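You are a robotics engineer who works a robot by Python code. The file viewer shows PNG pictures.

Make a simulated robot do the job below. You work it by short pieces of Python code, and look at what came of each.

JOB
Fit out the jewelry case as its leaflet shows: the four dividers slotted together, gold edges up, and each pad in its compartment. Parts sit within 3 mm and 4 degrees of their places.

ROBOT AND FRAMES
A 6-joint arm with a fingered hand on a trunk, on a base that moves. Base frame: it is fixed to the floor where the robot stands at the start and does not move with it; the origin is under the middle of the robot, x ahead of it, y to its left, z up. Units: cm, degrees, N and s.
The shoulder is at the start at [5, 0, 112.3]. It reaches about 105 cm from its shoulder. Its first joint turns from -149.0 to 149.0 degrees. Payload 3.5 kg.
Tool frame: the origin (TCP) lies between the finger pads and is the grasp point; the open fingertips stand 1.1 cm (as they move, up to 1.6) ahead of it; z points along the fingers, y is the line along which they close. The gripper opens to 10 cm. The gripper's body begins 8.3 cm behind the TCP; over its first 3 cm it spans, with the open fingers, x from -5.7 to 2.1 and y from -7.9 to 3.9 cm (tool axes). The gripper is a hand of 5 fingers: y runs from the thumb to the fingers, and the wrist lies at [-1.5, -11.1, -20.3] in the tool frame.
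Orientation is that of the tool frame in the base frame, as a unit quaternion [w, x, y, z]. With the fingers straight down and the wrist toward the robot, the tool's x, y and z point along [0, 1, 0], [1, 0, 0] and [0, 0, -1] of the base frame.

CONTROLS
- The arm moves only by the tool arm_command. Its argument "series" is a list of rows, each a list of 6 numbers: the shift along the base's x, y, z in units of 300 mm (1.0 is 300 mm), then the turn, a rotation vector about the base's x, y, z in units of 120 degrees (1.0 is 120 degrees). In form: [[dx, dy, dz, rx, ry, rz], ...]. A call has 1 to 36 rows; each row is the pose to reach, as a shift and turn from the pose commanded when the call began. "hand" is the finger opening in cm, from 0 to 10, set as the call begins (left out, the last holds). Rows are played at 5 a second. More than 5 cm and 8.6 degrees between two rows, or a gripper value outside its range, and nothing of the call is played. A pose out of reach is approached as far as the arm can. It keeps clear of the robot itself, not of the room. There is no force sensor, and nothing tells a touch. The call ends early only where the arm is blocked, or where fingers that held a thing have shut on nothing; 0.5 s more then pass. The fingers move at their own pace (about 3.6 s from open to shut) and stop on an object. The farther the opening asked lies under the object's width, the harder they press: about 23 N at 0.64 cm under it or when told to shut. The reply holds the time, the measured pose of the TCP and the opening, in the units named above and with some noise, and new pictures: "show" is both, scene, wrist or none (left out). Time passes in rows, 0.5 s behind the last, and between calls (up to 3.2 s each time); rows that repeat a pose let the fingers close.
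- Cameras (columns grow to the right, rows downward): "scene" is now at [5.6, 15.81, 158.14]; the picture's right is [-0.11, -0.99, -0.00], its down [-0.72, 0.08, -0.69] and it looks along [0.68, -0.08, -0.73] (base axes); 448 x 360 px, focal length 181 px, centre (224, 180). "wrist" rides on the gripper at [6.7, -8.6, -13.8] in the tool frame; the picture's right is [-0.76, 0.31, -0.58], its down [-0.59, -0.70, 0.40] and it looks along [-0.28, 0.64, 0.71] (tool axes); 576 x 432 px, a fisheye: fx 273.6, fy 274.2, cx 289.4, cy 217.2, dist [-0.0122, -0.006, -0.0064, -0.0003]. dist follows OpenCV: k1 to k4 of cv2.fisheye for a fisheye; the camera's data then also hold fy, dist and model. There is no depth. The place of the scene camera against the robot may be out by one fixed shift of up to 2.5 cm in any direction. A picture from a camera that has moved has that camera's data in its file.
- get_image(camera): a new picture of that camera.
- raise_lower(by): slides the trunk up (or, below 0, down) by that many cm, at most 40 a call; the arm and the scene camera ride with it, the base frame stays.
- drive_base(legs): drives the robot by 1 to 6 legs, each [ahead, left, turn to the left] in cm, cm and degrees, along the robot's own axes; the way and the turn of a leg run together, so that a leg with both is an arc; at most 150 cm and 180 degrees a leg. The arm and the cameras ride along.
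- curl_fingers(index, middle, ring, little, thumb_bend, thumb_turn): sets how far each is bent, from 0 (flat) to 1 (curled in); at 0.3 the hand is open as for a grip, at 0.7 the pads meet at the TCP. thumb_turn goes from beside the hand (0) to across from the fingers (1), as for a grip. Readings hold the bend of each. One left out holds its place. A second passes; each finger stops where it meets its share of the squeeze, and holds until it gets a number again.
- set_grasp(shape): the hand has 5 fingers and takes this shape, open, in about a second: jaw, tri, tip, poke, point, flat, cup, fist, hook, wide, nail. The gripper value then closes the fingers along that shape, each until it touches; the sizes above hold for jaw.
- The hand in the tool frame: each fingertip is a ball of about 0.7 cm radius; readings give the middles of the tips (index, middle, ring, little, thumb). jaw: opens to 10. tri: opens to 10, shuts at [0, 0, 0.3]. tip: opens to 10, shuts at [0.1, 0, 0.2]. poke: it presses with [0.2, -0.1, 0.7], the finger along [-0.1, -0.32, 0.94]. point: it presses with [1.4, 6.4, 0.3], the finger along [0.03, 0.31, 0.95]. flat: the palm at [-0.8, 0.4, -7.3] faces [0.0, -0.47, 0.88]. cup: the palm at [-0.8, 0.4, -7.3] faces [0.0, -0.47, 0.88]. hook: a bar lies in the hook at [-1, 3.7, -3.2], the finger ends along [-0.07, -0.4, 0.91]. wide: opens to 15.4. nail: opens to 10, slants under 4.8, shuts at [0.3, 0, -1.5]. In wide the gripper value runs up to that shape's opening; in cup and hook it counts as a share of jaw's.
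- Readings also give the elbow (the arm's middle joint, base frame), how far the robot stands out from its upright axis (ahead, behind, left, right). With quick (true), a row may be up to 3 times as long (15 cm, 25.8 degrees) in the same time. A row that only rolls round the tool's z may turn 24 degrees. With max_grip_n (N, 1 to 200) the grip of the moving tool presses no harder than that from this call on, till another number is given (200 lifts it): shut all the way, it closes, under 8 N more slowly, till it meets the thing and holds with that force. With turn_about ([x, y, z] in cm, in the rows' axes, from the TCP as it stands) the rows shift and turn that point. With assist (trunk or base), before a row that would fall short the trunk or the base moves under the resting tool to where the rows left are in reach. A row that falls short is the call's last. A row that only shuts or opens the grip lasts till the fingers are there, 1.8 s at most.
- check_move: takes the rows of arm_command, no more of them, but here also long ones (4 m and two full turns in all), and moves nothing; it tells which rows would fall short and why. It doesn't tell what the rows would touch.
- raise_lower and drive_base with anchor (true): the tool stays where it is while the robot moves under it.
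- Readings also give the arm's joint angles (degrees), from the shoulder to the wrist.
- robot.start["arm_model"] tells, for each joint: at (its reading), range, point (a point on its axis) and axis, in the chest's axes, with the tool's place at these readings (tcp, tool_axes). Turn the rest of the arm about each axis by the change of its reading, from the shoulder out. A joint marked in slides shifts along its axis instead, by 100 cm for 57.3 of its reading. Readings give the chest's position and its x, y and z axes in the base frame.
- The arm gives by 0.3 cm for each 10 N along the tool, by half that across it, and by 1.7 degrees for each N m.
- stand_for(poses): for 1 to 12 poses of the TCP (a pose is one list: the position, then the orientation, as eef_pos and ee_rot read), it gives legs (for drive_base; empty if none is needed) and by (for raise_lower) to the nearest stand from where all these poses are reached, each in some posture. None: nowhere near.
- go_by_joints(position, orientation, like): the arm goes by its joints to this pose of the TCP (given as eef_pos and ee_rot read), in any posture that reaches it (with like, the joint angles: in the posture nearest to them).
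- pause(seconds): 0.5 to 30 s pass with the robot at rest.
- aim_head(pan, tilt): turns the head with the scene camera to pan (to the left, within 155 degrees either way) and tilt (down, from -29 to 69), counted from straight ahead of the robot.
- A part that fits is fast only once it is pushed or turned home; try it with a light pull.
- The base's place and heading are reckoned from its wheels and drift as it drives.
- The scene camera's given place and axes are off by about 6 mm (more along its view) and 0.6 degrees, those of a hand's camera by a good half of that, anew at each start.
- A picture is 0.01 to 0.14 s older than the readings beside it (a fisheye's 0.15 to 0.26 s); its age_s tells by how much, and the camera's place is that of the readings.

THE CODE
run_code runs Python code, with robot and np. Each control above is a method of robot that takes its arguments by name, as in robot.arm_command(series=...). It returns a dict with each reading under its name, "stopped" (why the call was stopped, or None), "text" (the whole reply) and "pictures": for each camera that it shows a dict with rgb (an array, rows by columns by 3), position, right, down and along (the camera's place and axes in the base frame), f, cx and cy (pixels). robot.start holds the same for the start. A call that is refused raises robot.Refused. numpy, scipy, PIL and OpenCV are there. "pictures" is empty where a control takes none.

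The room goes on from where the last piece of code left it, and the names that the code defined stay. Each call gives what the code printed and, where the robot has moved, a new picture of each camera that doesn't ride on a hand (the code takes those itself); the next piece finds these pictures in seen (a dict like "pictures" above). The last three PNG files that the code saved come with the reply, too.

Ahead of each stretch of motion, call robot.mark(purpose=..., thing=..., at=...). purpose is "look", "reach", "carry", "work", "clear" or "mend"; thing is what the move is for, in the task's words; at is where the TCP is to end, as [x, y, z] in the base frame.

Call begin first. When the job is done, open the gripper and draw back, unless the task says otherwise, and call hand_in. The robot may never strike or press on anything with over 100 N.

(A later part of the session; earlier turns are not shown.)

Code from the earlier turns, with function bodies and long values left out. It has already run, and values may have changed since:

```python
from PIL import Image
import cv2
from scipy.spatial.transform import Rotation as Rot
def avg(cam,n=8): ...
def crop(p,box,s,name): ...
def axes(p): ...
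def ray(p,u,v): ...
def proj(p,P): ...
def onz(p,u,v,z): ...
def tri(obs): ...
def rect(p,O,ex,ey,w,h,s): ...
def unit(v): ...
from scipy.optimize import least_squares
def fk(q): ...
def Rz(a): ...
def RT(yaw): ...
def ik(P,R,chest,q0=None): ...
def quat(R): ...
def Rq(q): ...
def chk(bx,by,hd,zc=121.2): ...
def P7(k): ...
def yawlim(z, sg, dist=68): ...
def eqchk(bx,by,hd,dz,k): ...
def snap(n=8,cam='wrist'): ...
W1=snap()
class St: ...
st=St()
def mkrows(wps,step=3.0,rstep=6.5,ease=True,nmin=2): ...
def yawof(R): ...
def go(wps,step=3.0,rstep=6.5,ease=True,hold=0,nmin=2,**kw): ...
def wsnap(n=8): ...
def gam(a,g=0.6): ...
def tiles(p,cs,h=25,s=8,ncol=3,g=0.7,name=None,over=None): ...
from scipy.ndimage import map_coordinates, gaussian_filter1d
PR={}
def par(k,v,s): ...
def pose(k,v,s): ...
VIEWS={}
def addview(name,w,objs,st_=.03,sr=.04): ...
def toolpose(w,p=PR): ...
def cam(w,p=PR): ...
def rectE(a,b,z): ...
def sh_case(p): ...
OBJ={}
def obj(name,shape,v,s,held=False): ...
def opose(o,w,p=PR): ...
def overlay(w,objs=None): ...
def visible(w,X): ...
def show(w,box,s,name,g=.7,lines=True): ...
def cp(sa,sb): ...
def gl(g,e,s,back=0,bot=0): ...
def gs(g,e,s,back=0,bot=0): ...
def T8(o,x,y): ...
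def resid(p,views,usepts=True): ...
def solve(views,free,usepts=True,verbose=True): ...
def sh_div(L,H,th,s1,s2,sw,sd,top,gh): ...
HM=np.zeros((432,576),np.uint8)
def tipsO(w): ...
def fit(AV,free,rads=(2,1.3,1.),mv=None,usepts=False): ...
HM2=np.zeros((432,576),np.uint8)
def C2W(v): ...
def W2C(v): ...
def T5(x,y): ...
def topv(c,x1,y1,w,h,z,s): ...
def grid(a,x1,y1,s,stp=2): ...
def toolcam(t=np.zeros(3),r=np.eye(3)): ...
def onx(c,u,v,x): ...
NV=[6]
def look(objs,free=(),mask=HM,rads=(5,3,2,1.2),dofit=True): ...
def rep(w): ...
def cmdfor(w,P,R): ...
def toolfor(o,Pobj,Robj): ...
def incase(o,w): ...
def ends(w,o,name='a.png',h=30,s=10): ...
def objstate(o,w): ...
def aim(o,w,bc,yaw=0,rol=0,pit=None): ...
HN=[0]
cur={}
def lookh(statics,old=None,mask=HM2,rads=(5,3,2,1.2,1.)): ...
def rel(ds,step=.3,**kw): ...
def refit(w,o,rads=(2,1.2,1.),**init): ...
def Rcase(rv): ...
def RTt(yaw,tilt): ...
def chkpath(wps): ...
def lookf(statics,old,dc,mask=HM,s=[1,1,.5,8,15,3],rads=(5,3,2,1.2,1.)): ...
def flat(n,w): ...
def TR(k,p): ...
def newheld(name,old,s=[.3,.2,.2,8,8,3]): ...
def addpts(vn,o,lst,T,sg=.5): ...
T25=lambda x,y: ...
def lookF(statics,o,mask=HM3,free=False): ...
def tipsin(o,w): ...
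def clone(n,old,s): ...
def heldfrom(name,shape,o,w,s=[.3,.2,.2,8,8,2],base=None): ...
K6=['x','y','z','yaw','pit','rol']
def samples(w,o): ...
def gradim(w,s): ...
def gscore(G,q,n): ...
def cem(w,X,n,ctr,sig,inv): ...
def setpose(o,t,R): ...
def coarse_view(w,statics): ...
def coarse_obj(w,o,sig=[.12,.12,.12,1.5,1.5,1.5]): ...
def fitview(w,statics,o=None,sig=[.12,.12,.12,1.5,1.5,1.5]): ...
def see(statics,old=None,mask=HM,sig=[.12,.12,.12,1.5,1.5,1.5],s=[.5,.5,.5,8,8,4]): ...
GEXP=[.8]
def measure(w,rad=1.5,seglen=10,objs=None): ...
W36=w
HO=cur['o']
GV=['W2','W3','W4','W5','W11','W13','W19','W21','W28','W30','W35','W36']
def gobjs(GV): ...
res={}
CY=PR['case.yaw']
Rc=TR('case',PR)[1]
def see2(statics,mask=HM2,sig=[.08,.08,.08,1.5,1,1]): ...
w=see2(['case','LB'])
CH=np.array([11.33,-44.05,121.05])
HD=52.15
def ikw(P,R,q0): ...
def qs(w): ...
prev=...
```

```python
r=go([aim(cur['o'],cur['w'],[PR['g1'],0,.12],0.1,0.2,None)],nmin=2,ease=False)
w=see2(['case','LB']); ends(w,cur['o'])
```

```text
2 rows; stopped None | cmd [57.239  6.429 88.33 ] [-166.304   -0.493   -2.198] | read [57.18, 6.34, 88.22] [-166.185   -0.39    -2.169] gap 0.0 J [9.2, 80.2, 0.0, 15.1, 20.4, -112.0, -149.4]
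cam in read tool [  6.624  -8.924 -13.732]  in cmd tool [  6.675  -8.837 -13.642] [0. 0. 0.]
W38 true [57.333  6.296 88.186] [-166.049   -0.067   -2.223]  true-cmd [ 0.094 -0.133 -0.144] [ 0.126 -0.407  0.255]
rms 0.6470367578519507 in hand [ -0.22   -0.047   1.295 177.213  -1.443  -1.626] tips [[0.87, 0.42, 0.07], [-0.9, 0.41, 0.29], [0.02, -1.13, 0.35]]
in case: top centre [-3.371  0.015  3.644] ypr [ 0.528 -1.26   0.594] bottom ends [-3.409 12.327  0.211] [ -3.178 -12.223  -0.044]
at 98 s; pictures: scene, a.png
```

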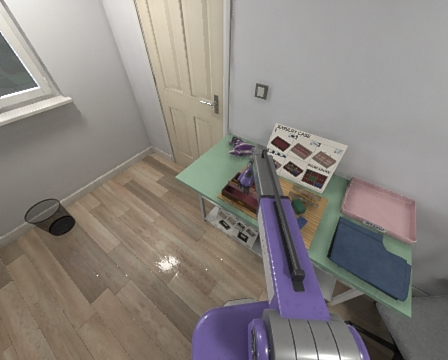

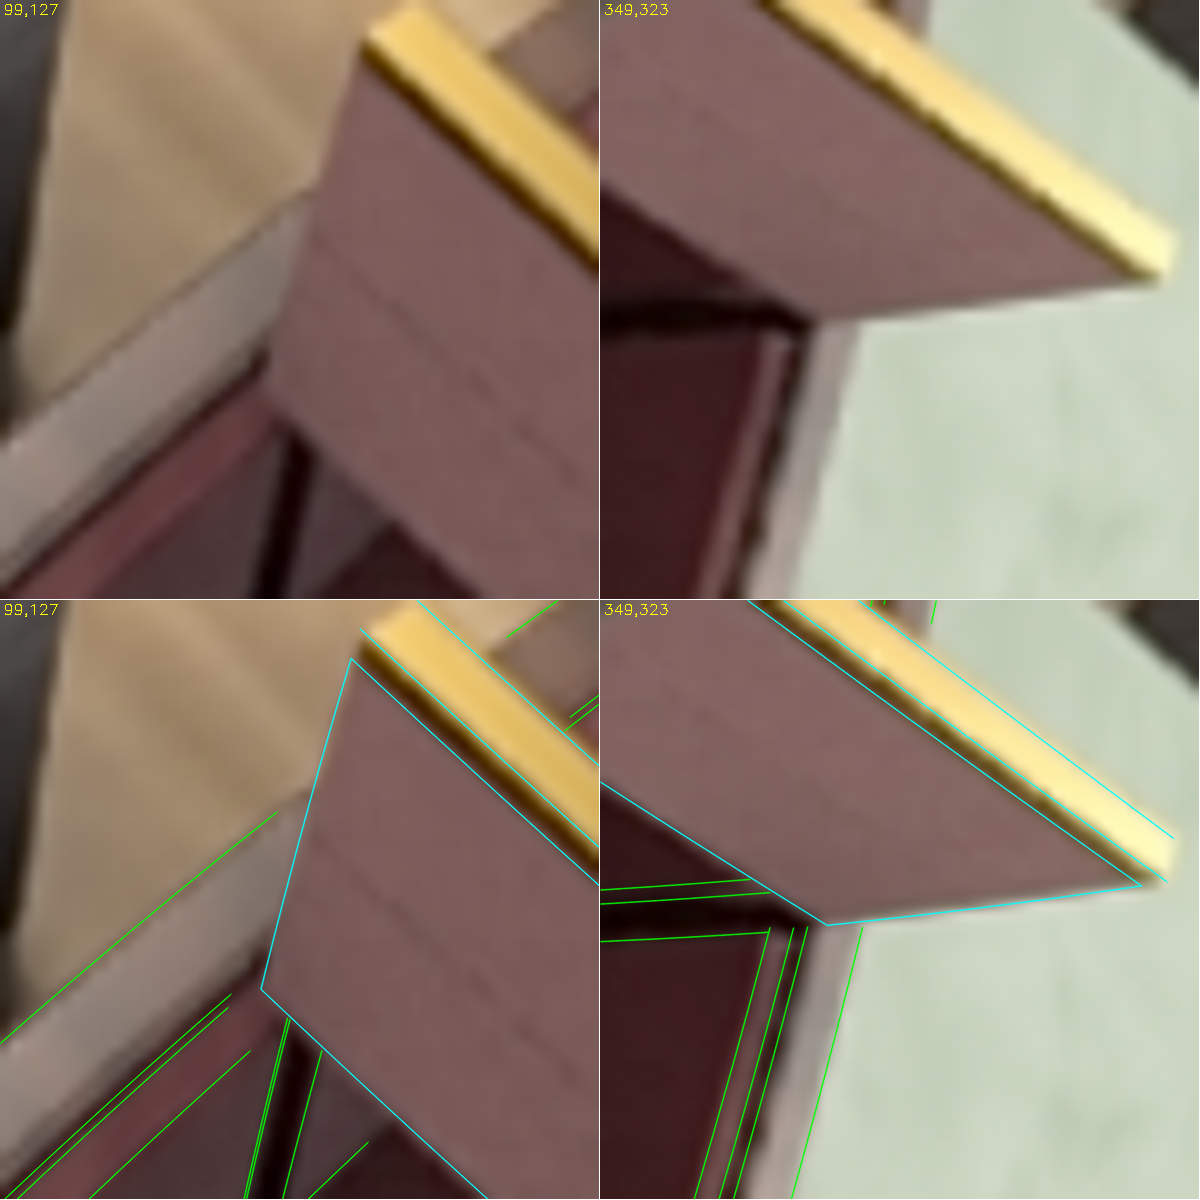

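```python
r=go([aim(cur['o'],cur['w'],[PR['g1'],0,.0],0.05,0.3,None)],nmin=2,ease=False)
w=see2(['case','LB']); ends(w,cur['o'])
```

```text
2 rows; stopped None | cmd [57.229  6.388 88.247] [-166.79    -0.506   -1.904] | read [57.2, 6.29, 88.21] [-166.504   -0.576   -2.027] gap 0.0 J [9.3, 80.2, 0.0, 15.0, 20.6, -111.9, -149.0]
cam in read tool [  6.786  -8.806 -13.718]  in cmd tool [  6.862  -8.808 -13.657] [0. 0. 0.]
W39 true [57.314  6.261 88.142] [-166.41    -0.116   -1.912]  true-cmd [ 0.085 -0.127 -0.105] [ 0.098 -0.378  0.381]
rms 0.6708956140820367 in hand [ -0.217  -0.048   1.29  177.201  -1.434  -1.608] tips [[0.87, 0.42, 0.07], [-0.9, 0.41, 0.29], [0.02, -1.13, 0.35]]
in case: top centre [-3.399 -0.01   3.595] ypr [ 0.163 -1.217  0.298] bottom ends [-3.36  12.285  0.098] [ -3.287 -12.267  -0.029]
at 99 s; pictures: scene, a.png
```

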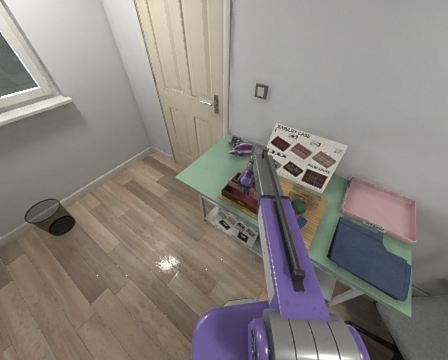

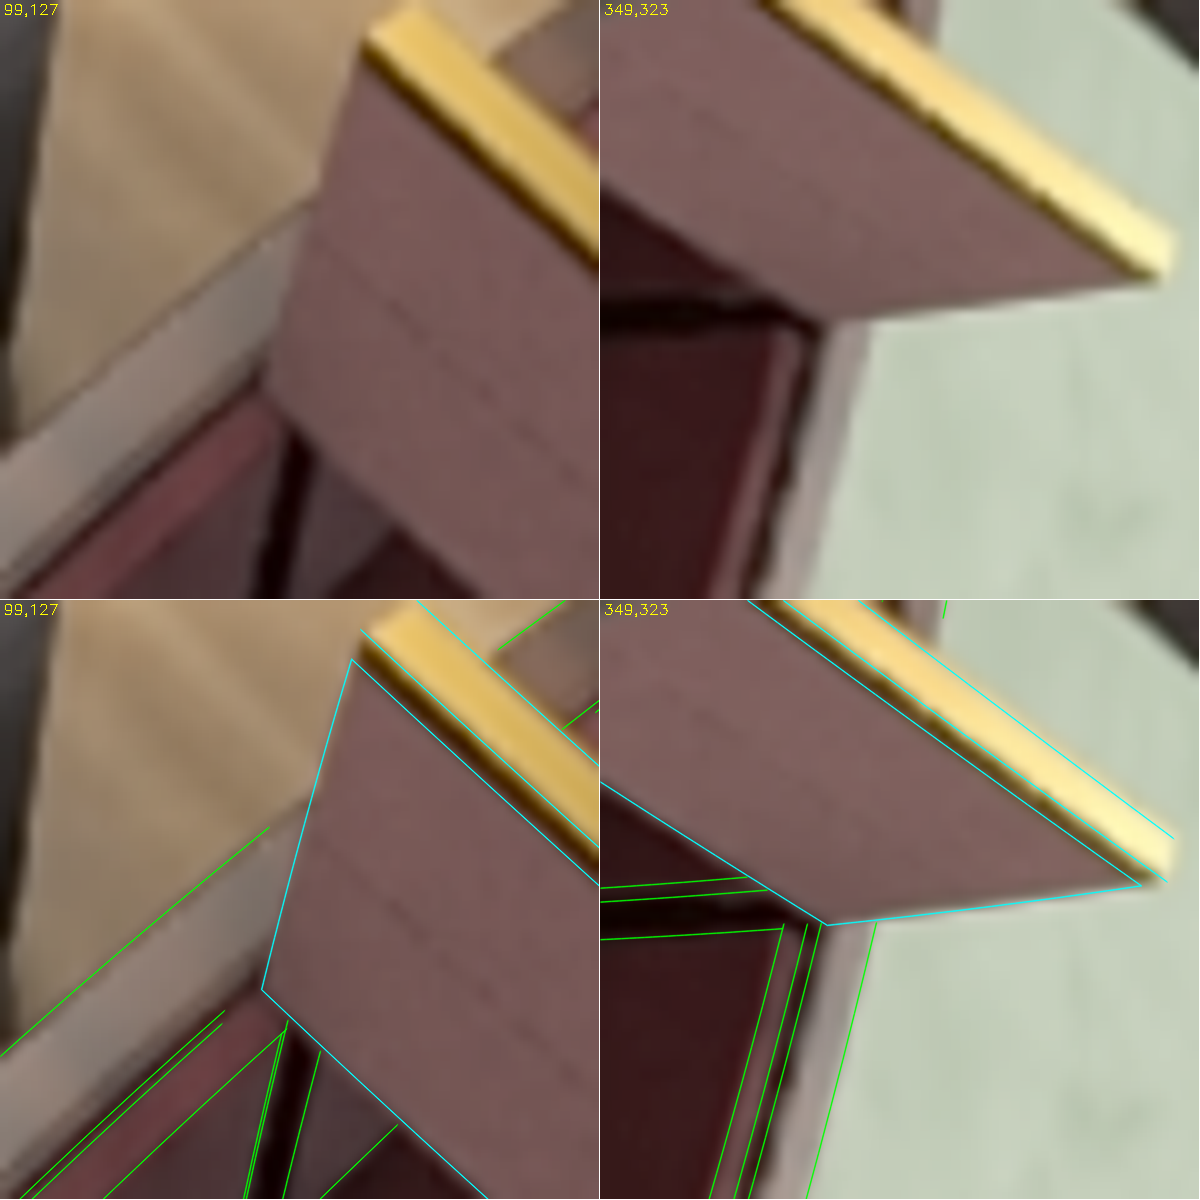

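```python
r=rel([(0.0,0,-.7)],step=.2)
w=see2(['case','LB']); ends(w,cur['o'])
```

```text
4 rows; stopped None | cmd [57.229  6.388 87.547] [-166.79    -0.506   -1.904] | read [57.26, 6.31, 87.45] [-166.504   -0.576   -2.027] gap 0.0 J [9.3, 79.7, 0.0, 15.1, 20.5, -111.4, -149.2]
cam in read tool [  6.694  -8.702 -13.874]  in cmd tool [  6.767  -8.767 -13.754] [0. 0. 0.]
W40 true [57.292  6.242 87.554] [-166.554   -0.127   -1.909]  true-cmd [ 0.063 -0.146  0.007] [ 0.092 -0.367  0.236]
rms 0.6900360458324536 in hand [ -0.207  -0.045   1.281 177.127  -1.463  -1.42 ] tips [[0.91, 0.53, 0.08], [-0.9, 0.41, 0.29], [0.02, -1.13, 0.35]]
in case: top centre [-3.433 -0.028  2.997] ypr [-0.056 -1.232  0.482] bottom ends [-3.347 12.278 -0.46 ] [ -3.367 -12.274  -0.667]
at 100 s; pictures: scene, a.png
```

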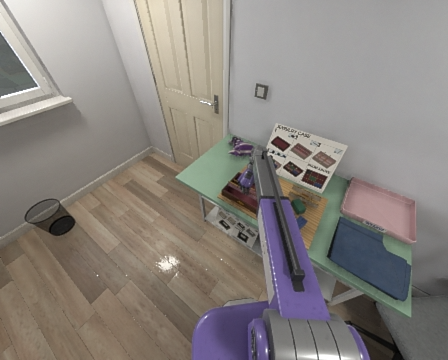

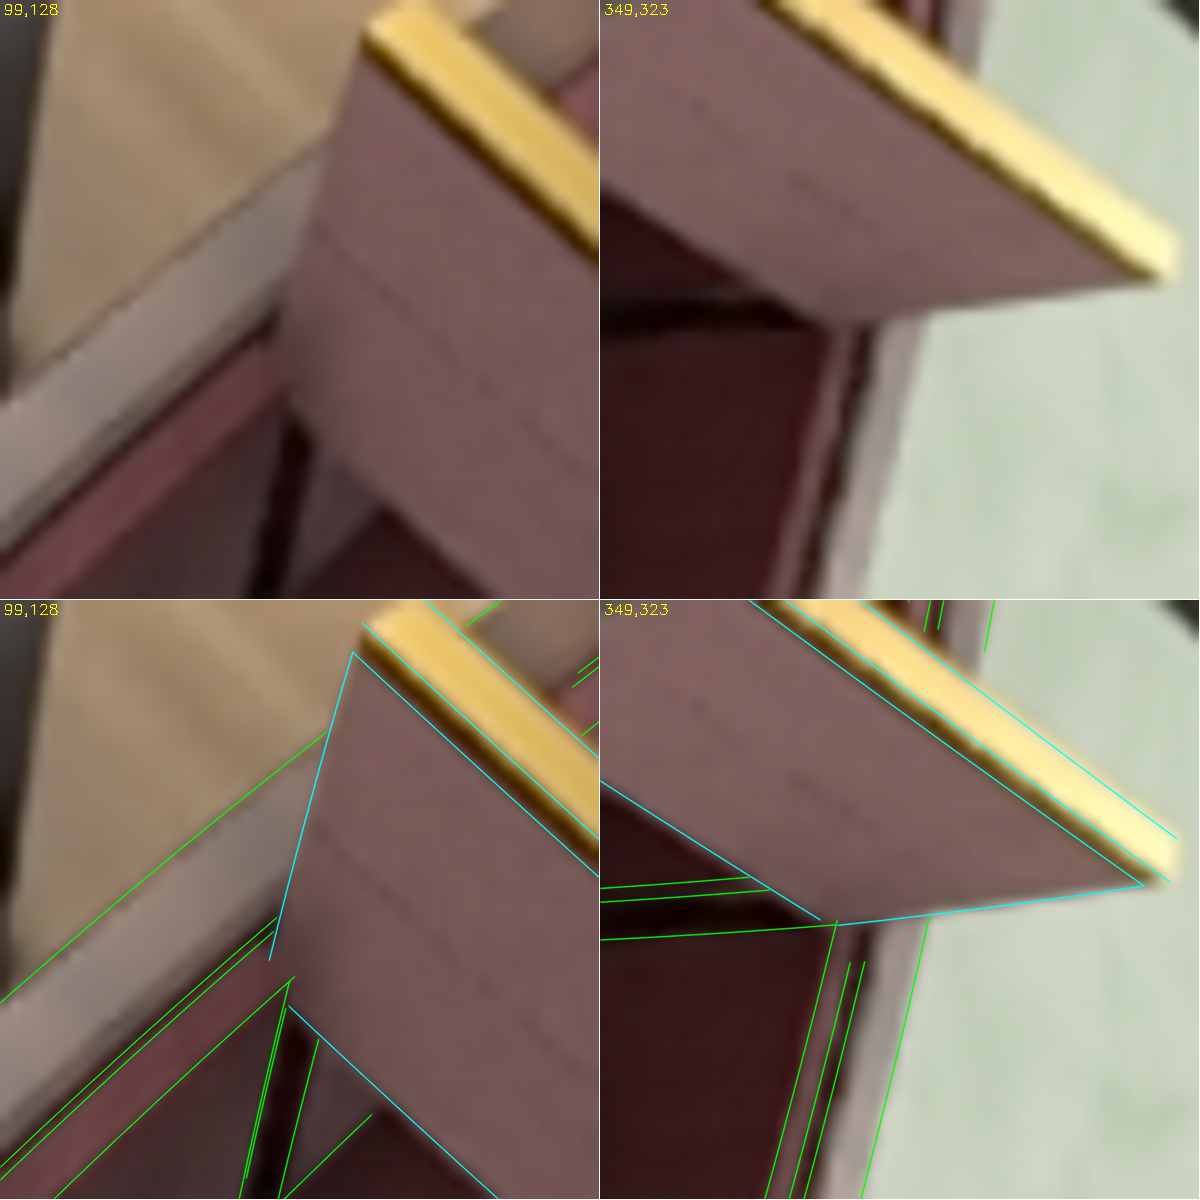

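```python
r=go([(st.P+Rc@[0.05,0,-1.0],Rcase([-.3,0,0])@st.R)],step=.35,ease=False)
w=see2(['case','LB']); b,e=objstate(cur['o'],w)
if abs(e[2])<1.2 and b[2]<-1.3:
    robot.mark(purpose='work',thing='near long divider',at=list(map(float,st.P-[0,0,2.6])))
    r=rel([(0.04,0,-3.87-b[2]-.25)],step=.45)
    w=see2(['case','LB'])
show(w,(0,60,480,432),2.5,'a.png');
```

```text
3 rows; stopped None | cmd [57.278  6.397 86.547] [-166.793   -0.52    -1.604] | read [57.2, 6.34, 86.48] [-167.081   -0.39    -1.594] gap 0.24 J [9.2, 78.9, 0.0, 15.2, 20.2, -110.6, -148.8]
cam in read tool [  6.692  -8.73  -13.721]  in cmd tool [  6.774  -8.575 -13.676] [0. 0. 0.]
W41 true [57.401  6.278 86.561] [-167.026    0.185   -1.308]  true-cmd [ 0.123 -0.12   0.015] [-0.128 -0.753 -0.232]
rms 0.7593814895828319 in hand [ -0.227  -0.062   1.273 177.391  -0.255  -1.47 ] tips [[0.77, 0.39, 0.13], [-0.9, 0.41, 0.29], [0.02, -1.13, 0.35]]
in case: top centre [-3.308  0.016  1.998] ypr [-0.222 -0.373 -0.153] bottom ends [-3.237 12.283 -1.596] [ -3.333 -12.269  -1.53 ]
6 rows; stopped None | cmd [57.318  6.405 83.99 ] [-166.793   -0.52    -1.604] | read [57.35, 6.38, 84.16] [-167.081   -0.372   -1.755] gap 0.64 J [9.3, 77.2, 0.0, 15.5, 20.0, -108.8, -149.4]
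cam in read tool [  6.66   -8.566 -13.946]  in cmd tool [  6.767  -8.519 -14.123] [0. 0. 0.]
W42 true [57.469  6.257 84.341] [-167.213    0.318   -2.227]  true-cmd [ 0.151 -0.148  0.351] [ 0.795 -0.677 -0.421]
rms 0.7367505020712027 in hand [ -0.226  -0.061   1.367 177.545   0.047  -1.249] tips [[0.77, 0.39, 0.13], [-0.9, 0.41, 0.29], [0.13, -1.1, 0.24]]
in case: top centre [-3.25  -0.042 -0.128] ypr [-0.246 -0.169  0.991] bottom ends [-3.187 12.293 -3.476] [ -3.291 -12.255  -3.901]
at 102 s; pictures: scene, a.png
```

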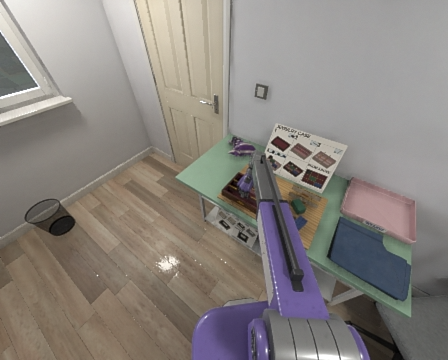

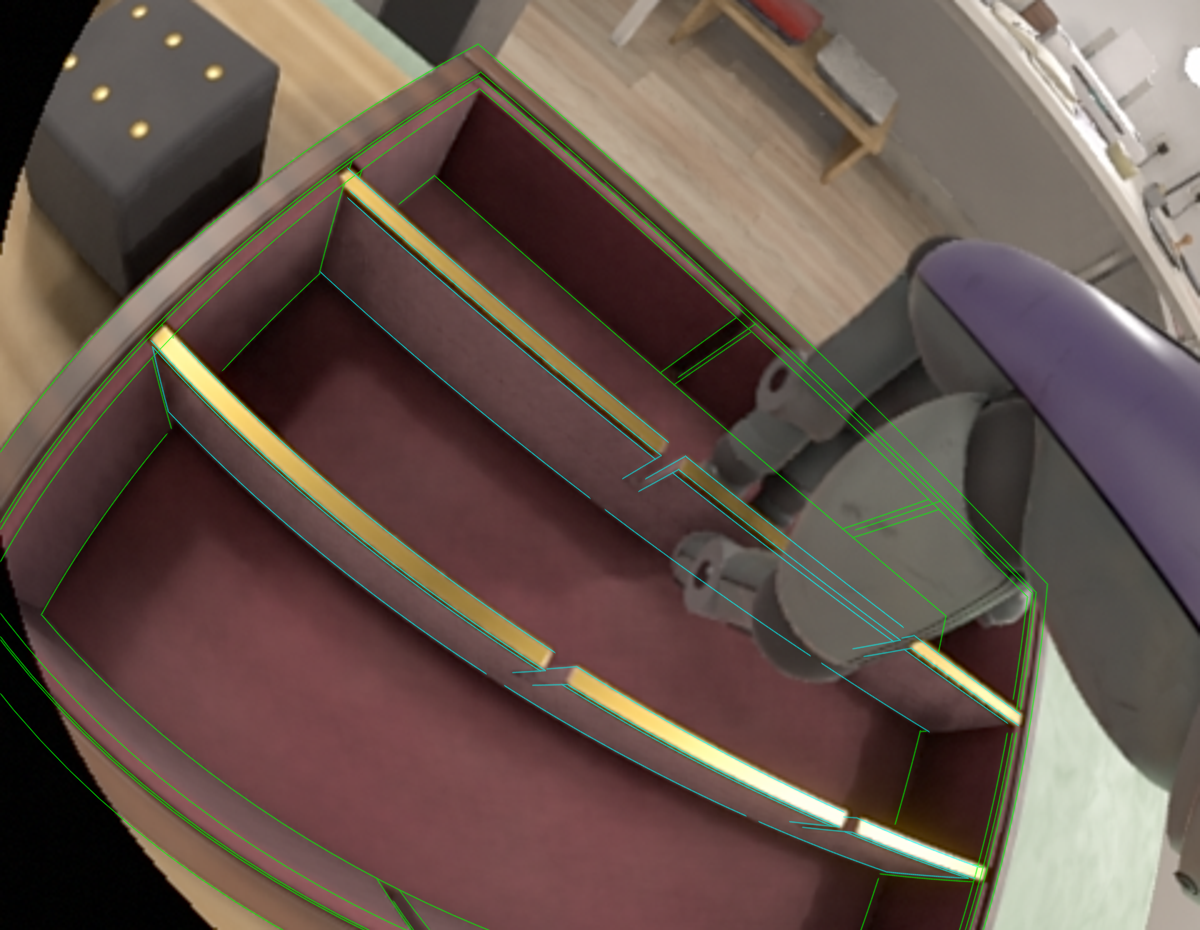

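```python
W42=w
robot.mark(purpose='clear',thing='near long divider',at=list(map(float,st.P+[0,0,5])))
r=go([(st.P+[0,0,.25],st.R)],nmin=1,hold=3,hand=2.6)
obj('LF','L',[*C2W([-3.3,0,-.3]),CY,0,0],[.2,.15,.3,.5,1,1.5])
w=see(['case','LB','LF']); W43=w
fit([w['name']],[w['name'],'LF'],rads=(2,1.2,1)); incase('LF',w); rep(w)
c,O=overlay(w); cs=[proj(c,C2W(q)) for q in [(-3.3,-12,-.5),(2.2,-12,-.5),(-3.3,12,-.5),(2.2,12,-.5)]]
Image.fromarray(np.vstack([tiles(cam(W42),cs,h=15,s=10,ncol=4),tiles(c,cs,h=15,s=10,ncol=4),tiles(c,cs,h=15,s=10,ncol=4,over=O)])).save('a.png')
```

```text
5 rows; stopped None | cmd [57.318  6.405 84.24 ] [-166.793   -0.52    -1.604] | read [57.3, 6.39, 84.26] [-167.081   -0.39    -1.594] gap 2.8 J [9.2, 77.2, 0.0, 15.5, 20.0, -108.9, -149.4]
cam in read tool [  6.721  -8.756 -13.642]  in cmd tool [  6.772  -8.669 -13.684] [0. 0. 0.]
W43 true [57.381  6.269 84.168] [-167.178    0.071   -1.962]  true-cmd [ 0.063 -0.136 -0.072] [ 0.482 -0.495 -0.386]
TCP in case [-3.551 -0.031 -1.671] rms 0.9531012442950414
rms 0.6675948192273807 418
LF [57.591  6.333 85.538 10.509 -0.026 -0.152] +- [0.085 0.026 0.114 0.289 0.328 0.433]
W43 [-0.157 -0.186  0.054  0.083 -0.614  0.038] +- [0.003 0.006 0.006 0.025 0.055 0.043]

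in case: top centre [-3.333 -0.007 -0.3  ] ypr [-0.073 -0.019 -0.15 ] bottom ends [-3.316 12.26  -3.893] [ -3.347 -12.292  -3.829]
W43 true [57.367  6.29  84.152] [-167.101    0.22    -1.472]  true-cmd [ 0.049 -0.115 -0.088] [ 0.039 -0.75  -0.307]
at 104 s; pictures: scene, a.png
```

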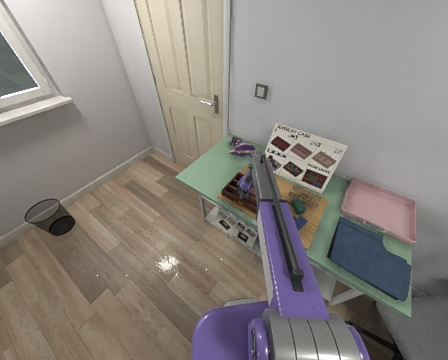

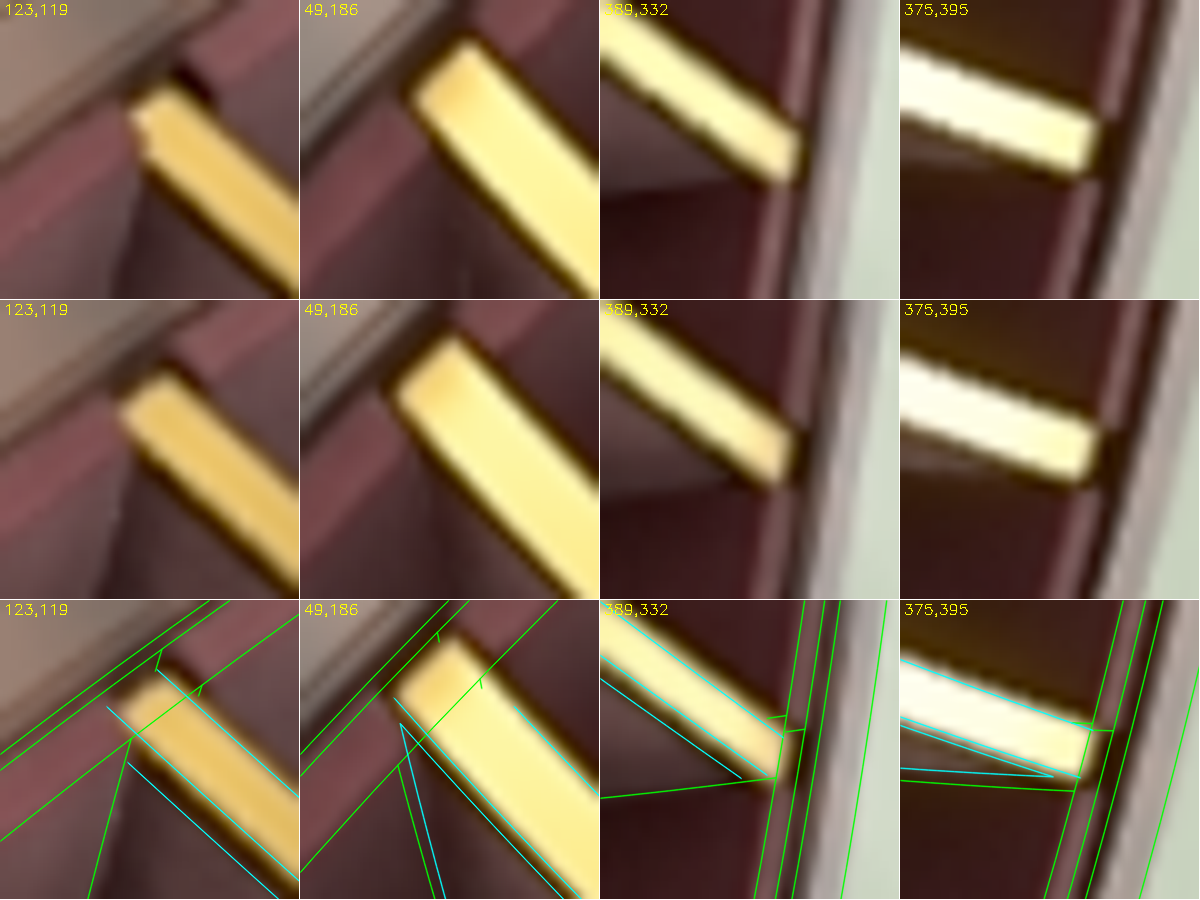

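```python
for vn in ['W1','W6','W7','W10','W22']:
    w_=VIEWS[vn]
    w_['objs']=[o for o in w_['objs'] if not o.startswith('F')]
    for rad in (2,1.5,1.): measure(w_,rad); solve([vn],[vn]+(['L1f'] if vn=='W7' else []),verbose=False)
fit(['W1','W2','W4'],['S1','S2'],rads=(1.3,1))
for k in('S1','S2'): incase(k,W1)
ZM=PR['L2.z']-PR['H']-PR['case.z']; print(ZM)
zr=PR['case.z']
ims=[grid(topv(cam(VIEWS[v]),18,-12,24,26,zr,22),18,-12,22) for v in ('W1','W2','W3','W21')]
Image.fromarray(np.vstack([np.hstack(ims[:2]),np.hstack(ims[2:])])).save('a.png')
```

```text
rms 0.7541086928702063 914
S1 [ 79.653 -17.195  84.672 190.66   -0.033  -0.009] +- [0.03  0.05  0.048 0.097 0.299 0.096]
S2 [ 85.486 -16.064  84.779  10.528   0.004  -0.021] +- [0.04  0.044 0.052 0.142 0.359 0.098]

in case: top centre [ 14.033 -27.185  -1.17 ] ypr [-179.922   -0.04    -0.012] bottom ends [ 14.042 -35.484  -4.733] [ 14.019 -18.885  -4.729]
in case: top centre [ 19.975 -27.145  -1.064] ypr [-0.054  0.011 -0.019] bottom ends [ 19.982 -18.847  -4.628] [ 19.966 -35.445  -4.622]
-4.684427305375749
at 104 s; pictures: a.png
```

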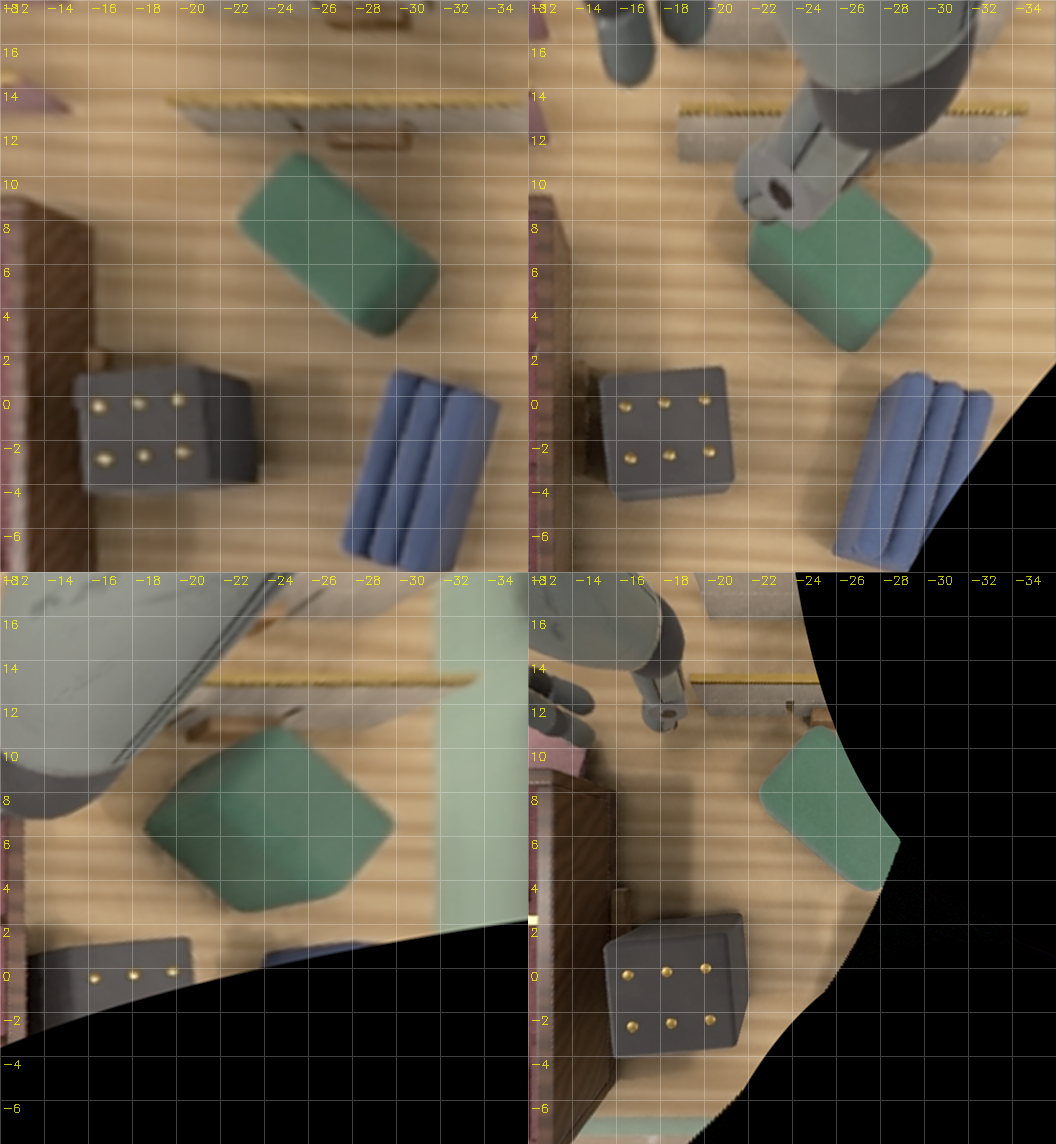

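```python
PAD={'G':dict(x=7.3,y=-26.6,yaw=-40,a=2.3,b=3.7,h=5.4,r=.7),'K':dict(x=-1.3,y=-18.3,yaw=4,a=2.6,b=2.75,h=5.4,r=.3),'B':dict(x=-3.7,y=-30.2,yaw=73,a=2.05,b=4.4,h=5.4,r=.5)}
def padpose(d): return C2W([d['x'],d['y'],d.get('z',ZM)+d['h']/2]),Rc@Rot.from_euler('ZYX',[d['yaw'],d.get('pit',0),d.get('rol',0)],degrees=True).as_matrix()
def raydist(d,C,D):
    t,R=padpose(d); c=(C-t)@R; Dl=D@R; hb=np.array([d['a'],d['b'],d['h']/2])-d['r']; s=-(Dl@c)
    lo=s-8; hi=s+8; f=lambda s:np.linalg.norm(np.maximum(abs(c+Dl*s[:,None])-hb,0),axis=1)+np.minimum((abs(c+Dl*s[:,None])-hb).max(1),0)
    for i in range(32):
        m1=lo+(hi-lo)*.382; m2=lo+(hi-lo)*.618; k=f(m1)<f(m2); hi=np.where(k,m2,hi); lo=np.where(k,lo,m1)
    s=(lo+hi)/2; return f(s)-d['r'],C+D*s[:,None]
SP=Rot.random(400,random_state=1).apply([0,0,1.])
def outline(d,c):
    t,R=padpose(d); hb=np.array([d['a'],d['b'],d['h']/2])-d['r']; K=np.array([[i,j,k] for i in(-1,1) for j in(-1,1) for k in(-1,1)])*hb
    X=t+(K[:,None]+SP*d['r']).reshape(-1,3)@R.T; z=unit(t-c['position']); a=unit(np.cross(z,[0.1,0.2,1])); b=np.cross(z,a); V=X-c['position']; q=np.c_[V@a,V@b]/(V@z)[:,None]
    from scipy.spatial import ConvexHull
    H=X[ConvexHull(q).vertices]; H=np.vstack([H,H[:1]]); s=np.r_[0,np.cumsum(np.linalg.norm(np.diff(proj(c,H),axis=0),axis=1)+1e-6)]; u=np.arange(0,s[-1],3.)
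    return np.array([np.interp(u,s,H[:,j]) for j in range(3)]).T
def padmeas(k,d,w,rad,others):
    c=cam(w); X=outline(d,c); q=proj(c,X); tg=np.roll(q,-1,0)-np.roll(q,1,0); tg/=np.linalg.norm(tg,axis=1,keepdims=True); n=np.c_[-tg[:,1],tg[:,0]]
    qi=np.clip(q.astype(int),0,[575,431]); ok=(q>5).all(1)&(q[:,0]<570)&(q[:,1]<426)&(w.get('mask',HM)[qi[:,1],qi[:,0]]==0)&visible(w,X)
    D=X-c['position']; dist=np.linalg.norm(D,axis=1); D/=dist[:,None]
    for o in others:
        dd,Y=raydist(o,c['position'],D); ok&=~((dd<.2)&(np.linalg.norm(Y-c['position'],axis=1)<dist))
    if ok.sum()<5: return None
    q,n,tg=q[ok],n[ok],tg[ok]; ds=np.arange(-rad-2,rad+2.01,.25); I=(np.clip(w['f32'],0,255)/255)**1.2
    pr=0
    for a in(-1,0,1): G=((q+a*tg)[:,None]+ds[None,:,None]*n[:,None]-.5).astype(np.float32); pr=pr+cv2.remap(I,G[...,0],G[...,1],cv2.INTER_CUBIC)/3
    g=gaussian_filter1d(pr,2,axis=1,order=1)*4*255; m=np.sqrt(g.mean(2)**2+((g-g.mean(2,keepdims=True))**2).sum(2)*3); m[:,abs(ds)>rad]=0; i=m.argmax(1); good=m.max(1)>5
    uv=(q+ds[i][:,None]*n)[good]
    if len(uv)<5: return None
    return c['position'],np.array([ray(c,*p) for p in uv]),uv,dist[ok][good]
def padfit(k,views,free=('x','y','yaw','a','b','h','r'),rads=(5,3,1.5),d=None,prior=None):
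    d=d if d is not None else PAD[k]; others=[PAD[o] for o in PAD if o!=k]; d0=dict(d)
    for rad in rads:
        Ms=[m for m in (padmeas(k,d,VIEWS[v],rad,others) for v in views) if m]
        def f(x):
            e=dict(d); e.update(zip(free,x)); return np.concatenate([raydist(e,C,D)[0]/ds*274 for C,D,uv,ds in Ms]+[[.5*(e[q]-d0.get(q,0))/s for q,s in (prior or {}).items()]])
        s=least_squares(f,[d.get(q,0.) for q in free],loss='cauchy',f_scale=.7,diff_step=None,jac='3-point'); d.update(zip(free,map(float,s.x)))
    print(k,{q:round(v,2) for q,v in d.items()},'med',np.median(abs(s.fun)).round(2),len(s.fun)); return d
def padtile(d,v,h=60,s=3):
    c=cam(VIEWS[v]); X=outline(d,c); return tiles(c,[proj(c,padpose(d)[0])],h=h,s=s,ncol=1,over=[(np.vstack([X,X[:1]]),(255,255,0))])
PV={'G':['W1','W2','W3','W21','W35'],'K':['W1','W2','W11','W21','W36'],'B':['W1','W2','W11']}
for k in PAD: padfit(k,PV[k])
Image.fromarray(np.vstack([np.hstack([padtile(PAD[k],v,66) for v in vs]) for k,vs in (('G',['W1','W2','W3']),('K',['W2','W11','W21']),('B',['W1','W2','W11']))])).save('a.png')
```

```text
G {'x': 7.38, 'y': -26.57, 'yaw': -40.47, 'a': 2.48, 'b': 3.86, 'h': 4.56, 'r': 0.93} med 0.17 270
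K {'x': -1.43, 'y': -18.3, 'yaw': 5.17, 'a': 2.74, 'b': 2.95, 'h': 4.49, 'r': 0.38} med 0.25 368
B {'x': 12.17, 'y': -2.88, 'yaw': 66.02, 'a': 73.23, 'b': 0.0, 'h': 40.93, 'r': -31.61} med 24.62 140
at 104 s; pictures: a.png
```

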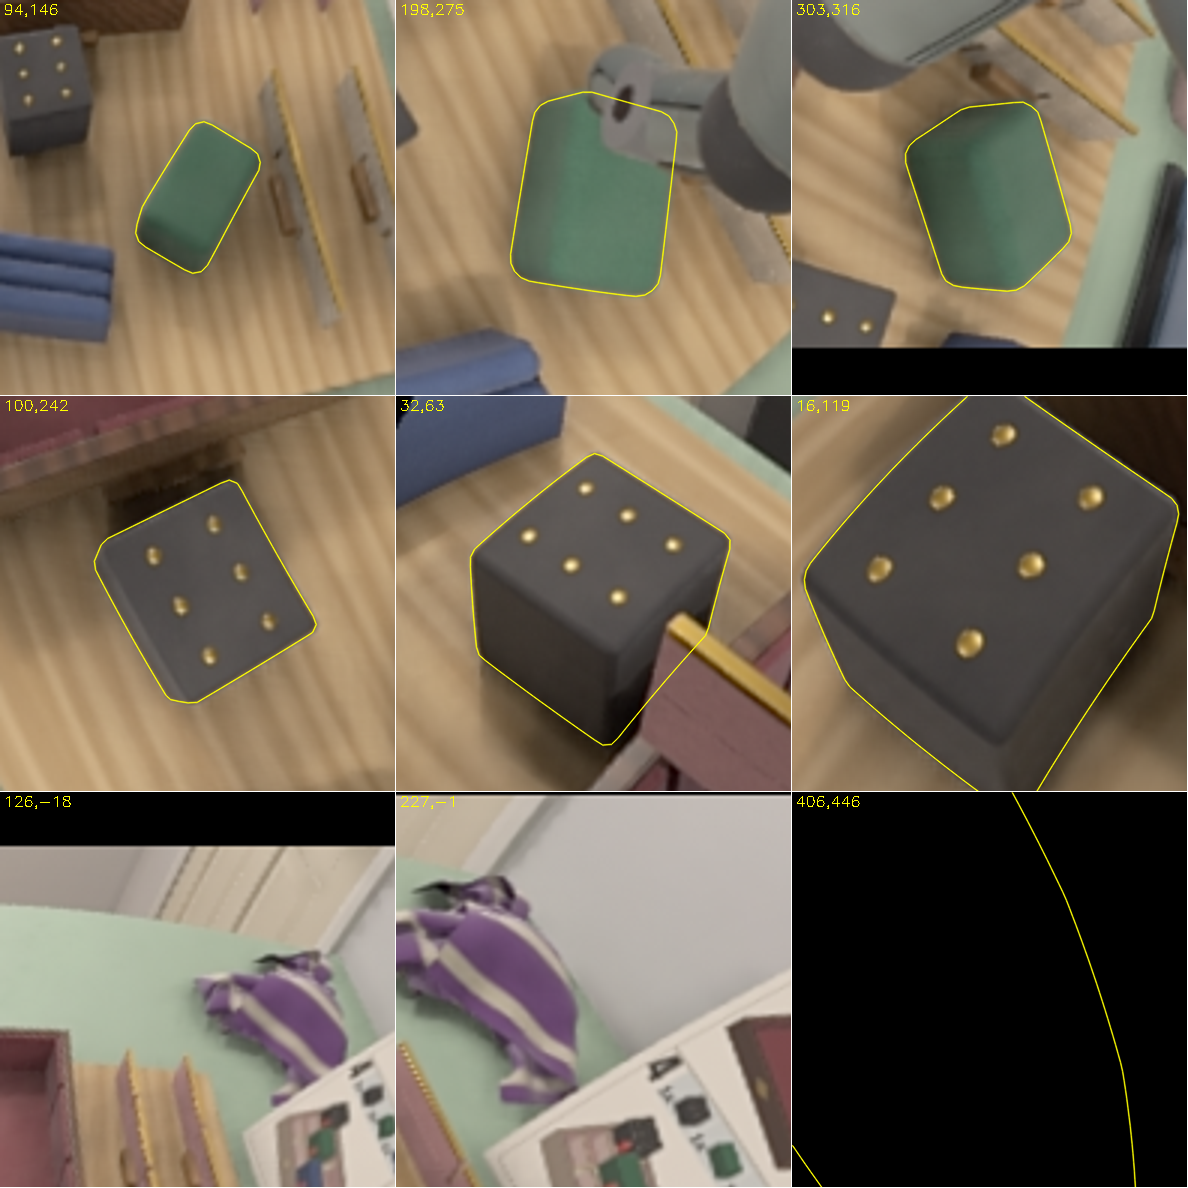

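```python
PAD['B']=dict(x=-3.6,y=-29.9,yaw=73,a=2.15,b=4.5,h=4.5,r=.5)
padfit('B',['W1','W2','W11','W36'],prior=dict(h=.1,r=.1,a=.2,b=.2,x=1,y=1,yaw=5))
PS=np.array([PR['S1.x'],PR['S1.y'],PR['S1.z']])
robot.mark(purpose='reach',thing='near short divider',at=list(map(float,PS-[0,0,1.0])))
r=go([(st.P+[0,0,3],st.R),(C2W([-1.5,-2.5,4.3]),RT(CY+165)),(C2W([7,-16,4.5]),RT(CY+85)),(C2W([13.6,-26.3,3.3]),RT(CY+10)),(PS+Rc@[.25,0,2.7],RT(CY))],step=2.2,rstep=7.8,hand=1.5); print(r['fingertips'])
HM4=np.maximum(HM,HM2)
w=see(['S1','S2'],mask=HM4); W44=w; tipsin('S1',w); show(w,(60,100,460,432),3,'a.png');
```

```text
B {'x': -3.46, 'y': -30.37, 'yaw': 70.83, 'a': 3.13, 'b': 5.23, 'h': 4.53, 'r': -0.24} med 0.54 67
27 rows; stopped None | cmd [ 79.898 -17.149  87.372] [10.582  0.     0.   ] | read [80.0, -17.39, 87.36] [10.623 -0.176  0.146] gap 1.42 J [32.8, 77.0, 0.0, 6.6, -8.0, -40.3, 13.2]
[[0.75, 1.49, 0.4], [-0.86, 1.38, 0.41], [-2.37, -1.56, -4.07], [-3.29, -1.58, -4.9], [-0.05, -1.61, 0.37]]
cam in read tool [  6.73   -8.693 -13.81 ]  in cmd tool [  6.433  -8.685 -13.788] [0. 0. 0.]
W44 true [ 80.066 -17.286  87.362] [11.05  -0.172  0.44 ]  true-cmd [ 0.168 -0.137 -0.01 ] [ 0.464 -0.086  0.468]
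TCP in case [ 14.423 -27.351   1.52 ] rms 0.4581942093908858
tips in plate frame [array([-1.87, -0.6 ,  2.3 ]), array([-1.78,  1.01,  2.28]), array([1.22, 0.22, 2.31])]
at 110 s; pictures: scene, a.png
```

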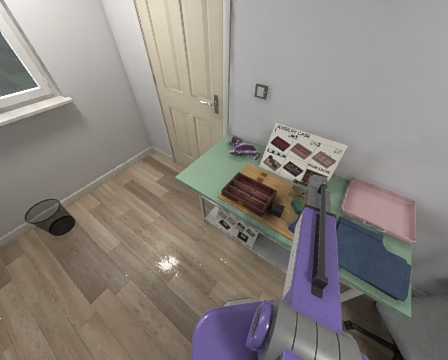

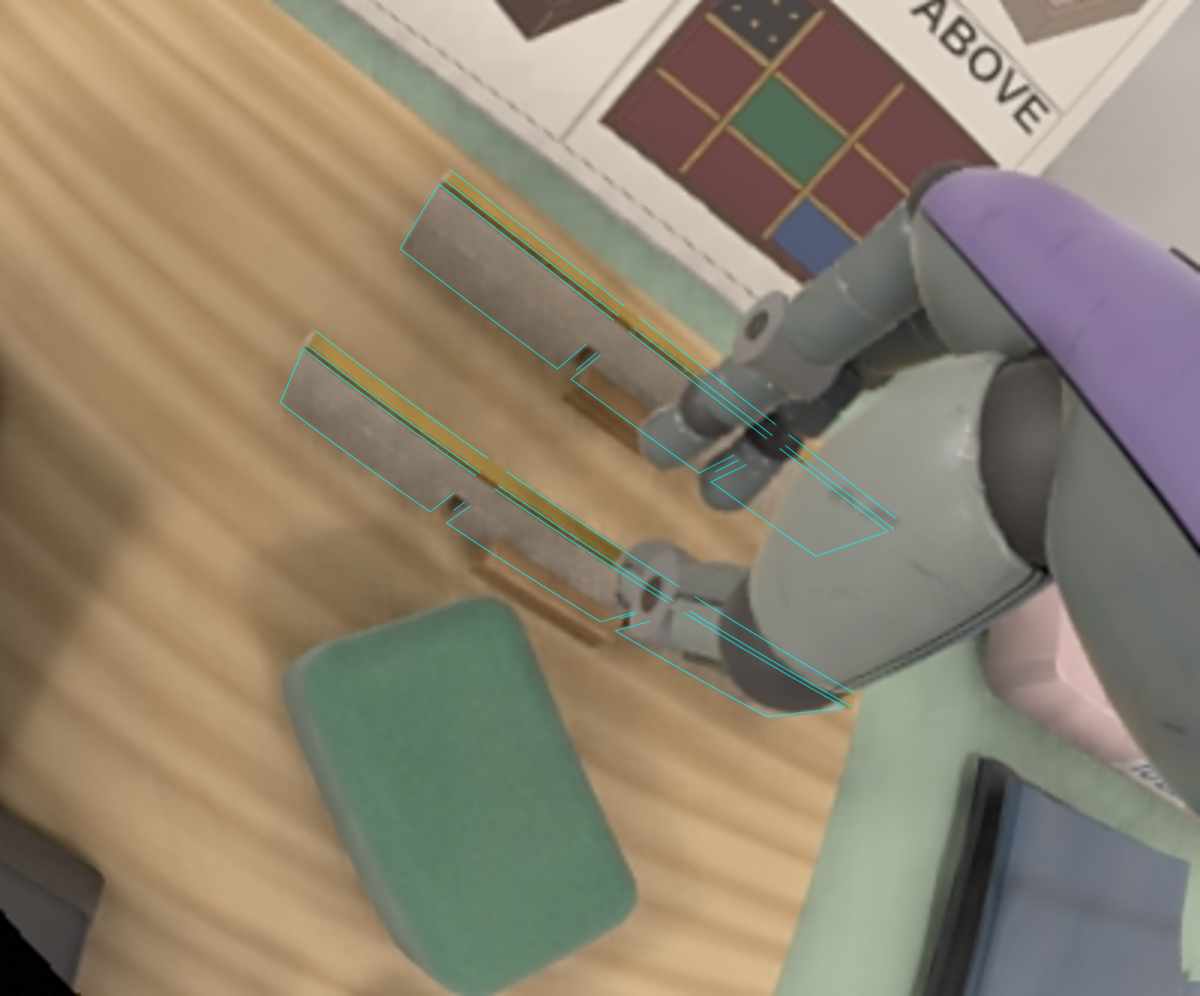

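```python
t,R=TR('S1',PR)
r=go([cmdfor(W44,t+Rc@[.2,.05,-1.05],RT(PR['S1.yaw']-180))],step=1.3)
r=go([(st.P+Rc@[-.08,0,0],st.R)],nmin=1,hand=0,max_grip_n=8,hold=3); print(r['fingertips'],r['bend'])
w=see(['S2'],'S1',mask=HM2,sig=[.15,.1,.1,.5,3,1],s=[.3,.15,.1,3,5,.5]); tipsin(cur['o'],w); show(w,(60,80,460,432),3,'a.png');
```

```text
4 rows; stopped None | cmd [ 79.672 -16.972  83.632] [10.191  0.168 -0.441] | read [79.65, -17.05, 83.56] [10.065  0.278 -0.382] gap 1.42 J [32.3, 73.5, 0.0, 7.2, -9.9, -37.5, 15.5]
5 rows; stopped None | cmd [ 79.594 -16.987  83.632] [10.191  0.168 -0.441] | read [79.63, -17.12, 83.53] [ 9.977  0.277 -0.382] gap 0.41 J [32.2, 73.5, 0.0, 7.1, -10.1, -37.5, 15.8]
[[0.79, 0.48, 0.04], [-0.84, 0.9, 0.38], [-2.27, -2.07, -5.25], [-3.14, -1.84, -6.08], [0.05, -1.2, 0.25]] [0.71, 0.69, 1.0, 1.0, 0.67, 1.0]
cam in read tool [  6.653  -8.627 -13.793]  in cmd tool [  6.534  -8.564 -13.714] [0. 0. 0.]
W45 true [ 79.714 -16.996  83.541] [10.076  0.258 -0.197]  true-cmd [ 0.12  -0.009 -0.091] [ 0.224  0.131 -0.116]
TCP in case [ 14.129 -27.001  -2.301] rms 0.3950759066135044
H27_ [ 79.414 -17.208  84.738 190.804   4.631  -0.196]
tips in plate frame [array([-0.72, -0.93, -1.31]), array([-1.09,  0.71, -1.67]), array([ 0.98, -0.21, -1.37])]
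at 114 s; pictures: scene, a.png
```

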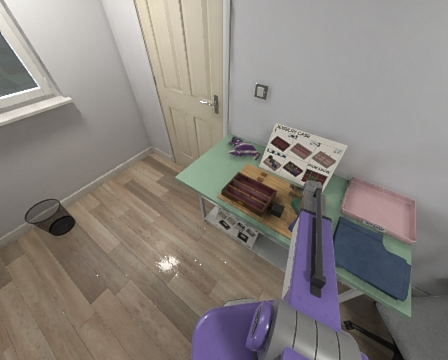

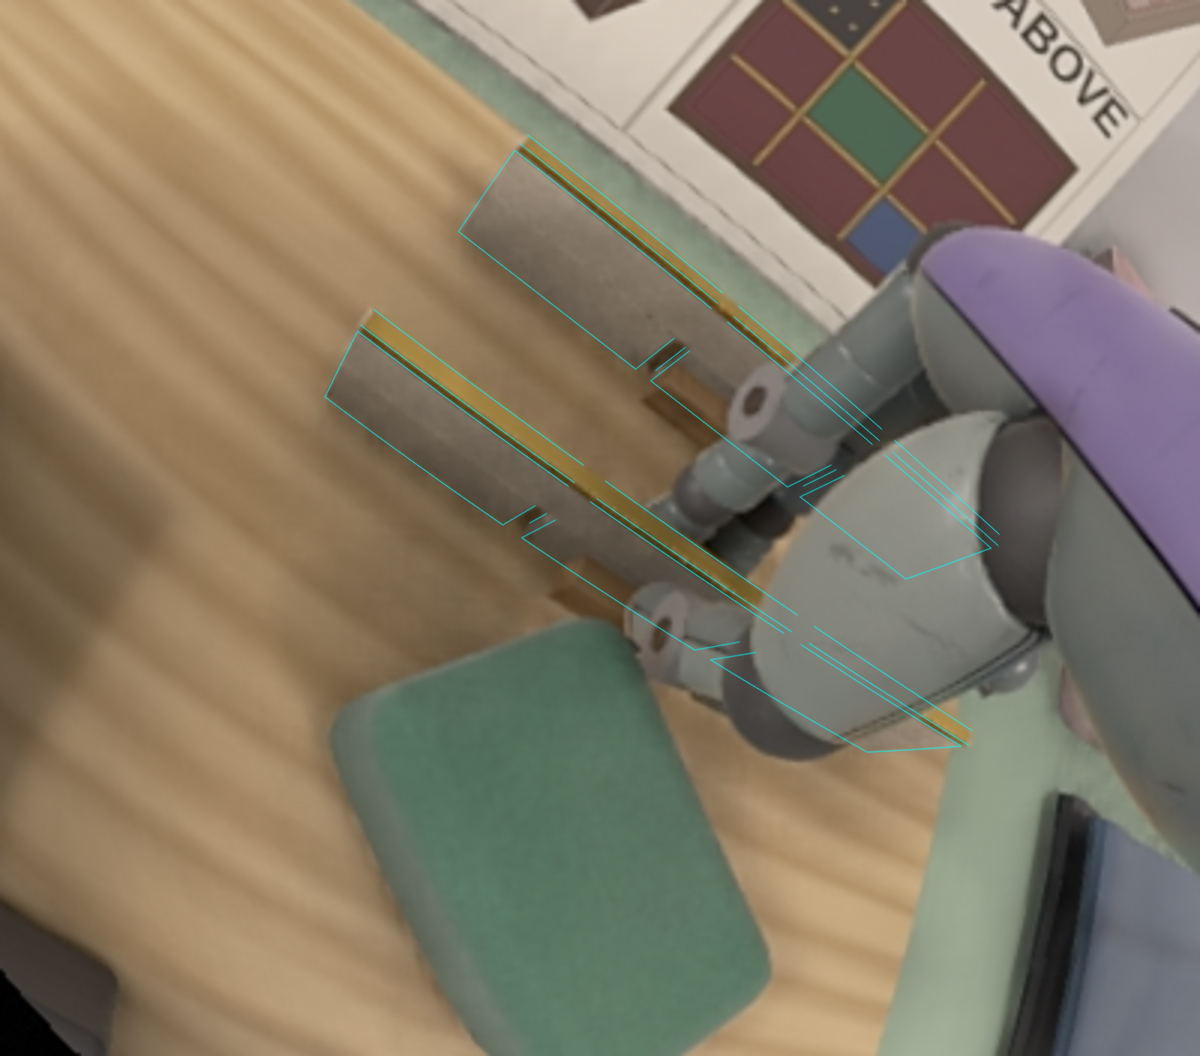

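```python
heldfrom('S1h_','S',cur['o'],w); cur['o']='S1h_'
robot.mark(purpose='carry',thing='near short divider',at=list(map(float,C2W([0,PR['h2'],-1.5]))))
r=go([(st.P+Rc@[.1,0,2],st.R),(st.P+Rc@[0,.3,6],st.R),(C2W([12.5,-24.5,4.8]),RT(CY+10))],step=1.2,rstep=5); print(r['fingertips'],r['bend'])
w=see(['S2'],cur['o'],mask=HM2,sig=[.15,.15,.15,3,4,3]); tipsin(cur['o'],w); show(w,(0,80,460,432),2.6,'a.png');
```

```text
S1h_ [-0.338, -0.16, 1.195, -179.289, 4.892, -0.391]
9 rows; stopped None | cmd [ 77.652 -14.836  90.641] [20.582  0.     0.   ] | read [77.61, -14.83, 90.63] [20.364  0.225  0.123] gap 0.32 J [31.6, 79.9, 0.0, 5.7, -0.1, -43.1, 0.1]
[[0.85, 0.51, 0.23], [-0.78, 0.77, 0.34], [-2.31, -1.9, -5.46], [-3.21, -1.66, -6.22], [0.05, -0.87, 0.17]] [0.71, 0.71, 1.0, 1.0, 0.68, 1.0]
cam in read tool [  6.636  -8.513 -13.633]  in cmd tool [  6.66   -8.472 -13.669] [0. 0. 0.]
W46 true [ 77.751 -14.854  90.538] [20.39   0.315 -0.026]  true-cmd [ 0.099 -0.017 -0.104] [-0.135  0.286 -0.192]
TCP in case [ 12.594 -24.535   4.696] rms 0.3311896822973282
H28_ [  -0.044   -0.094    1.31  -175.641   -1.613    1.076]
tips in plate frame [array([-0.67, -0.93, -1.5 ]), array([-0.81,  0.72, -1.64]), array([ 0.77, -0.23, -1.5 ])]
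at 116 s; pictures: scene, a.png
```

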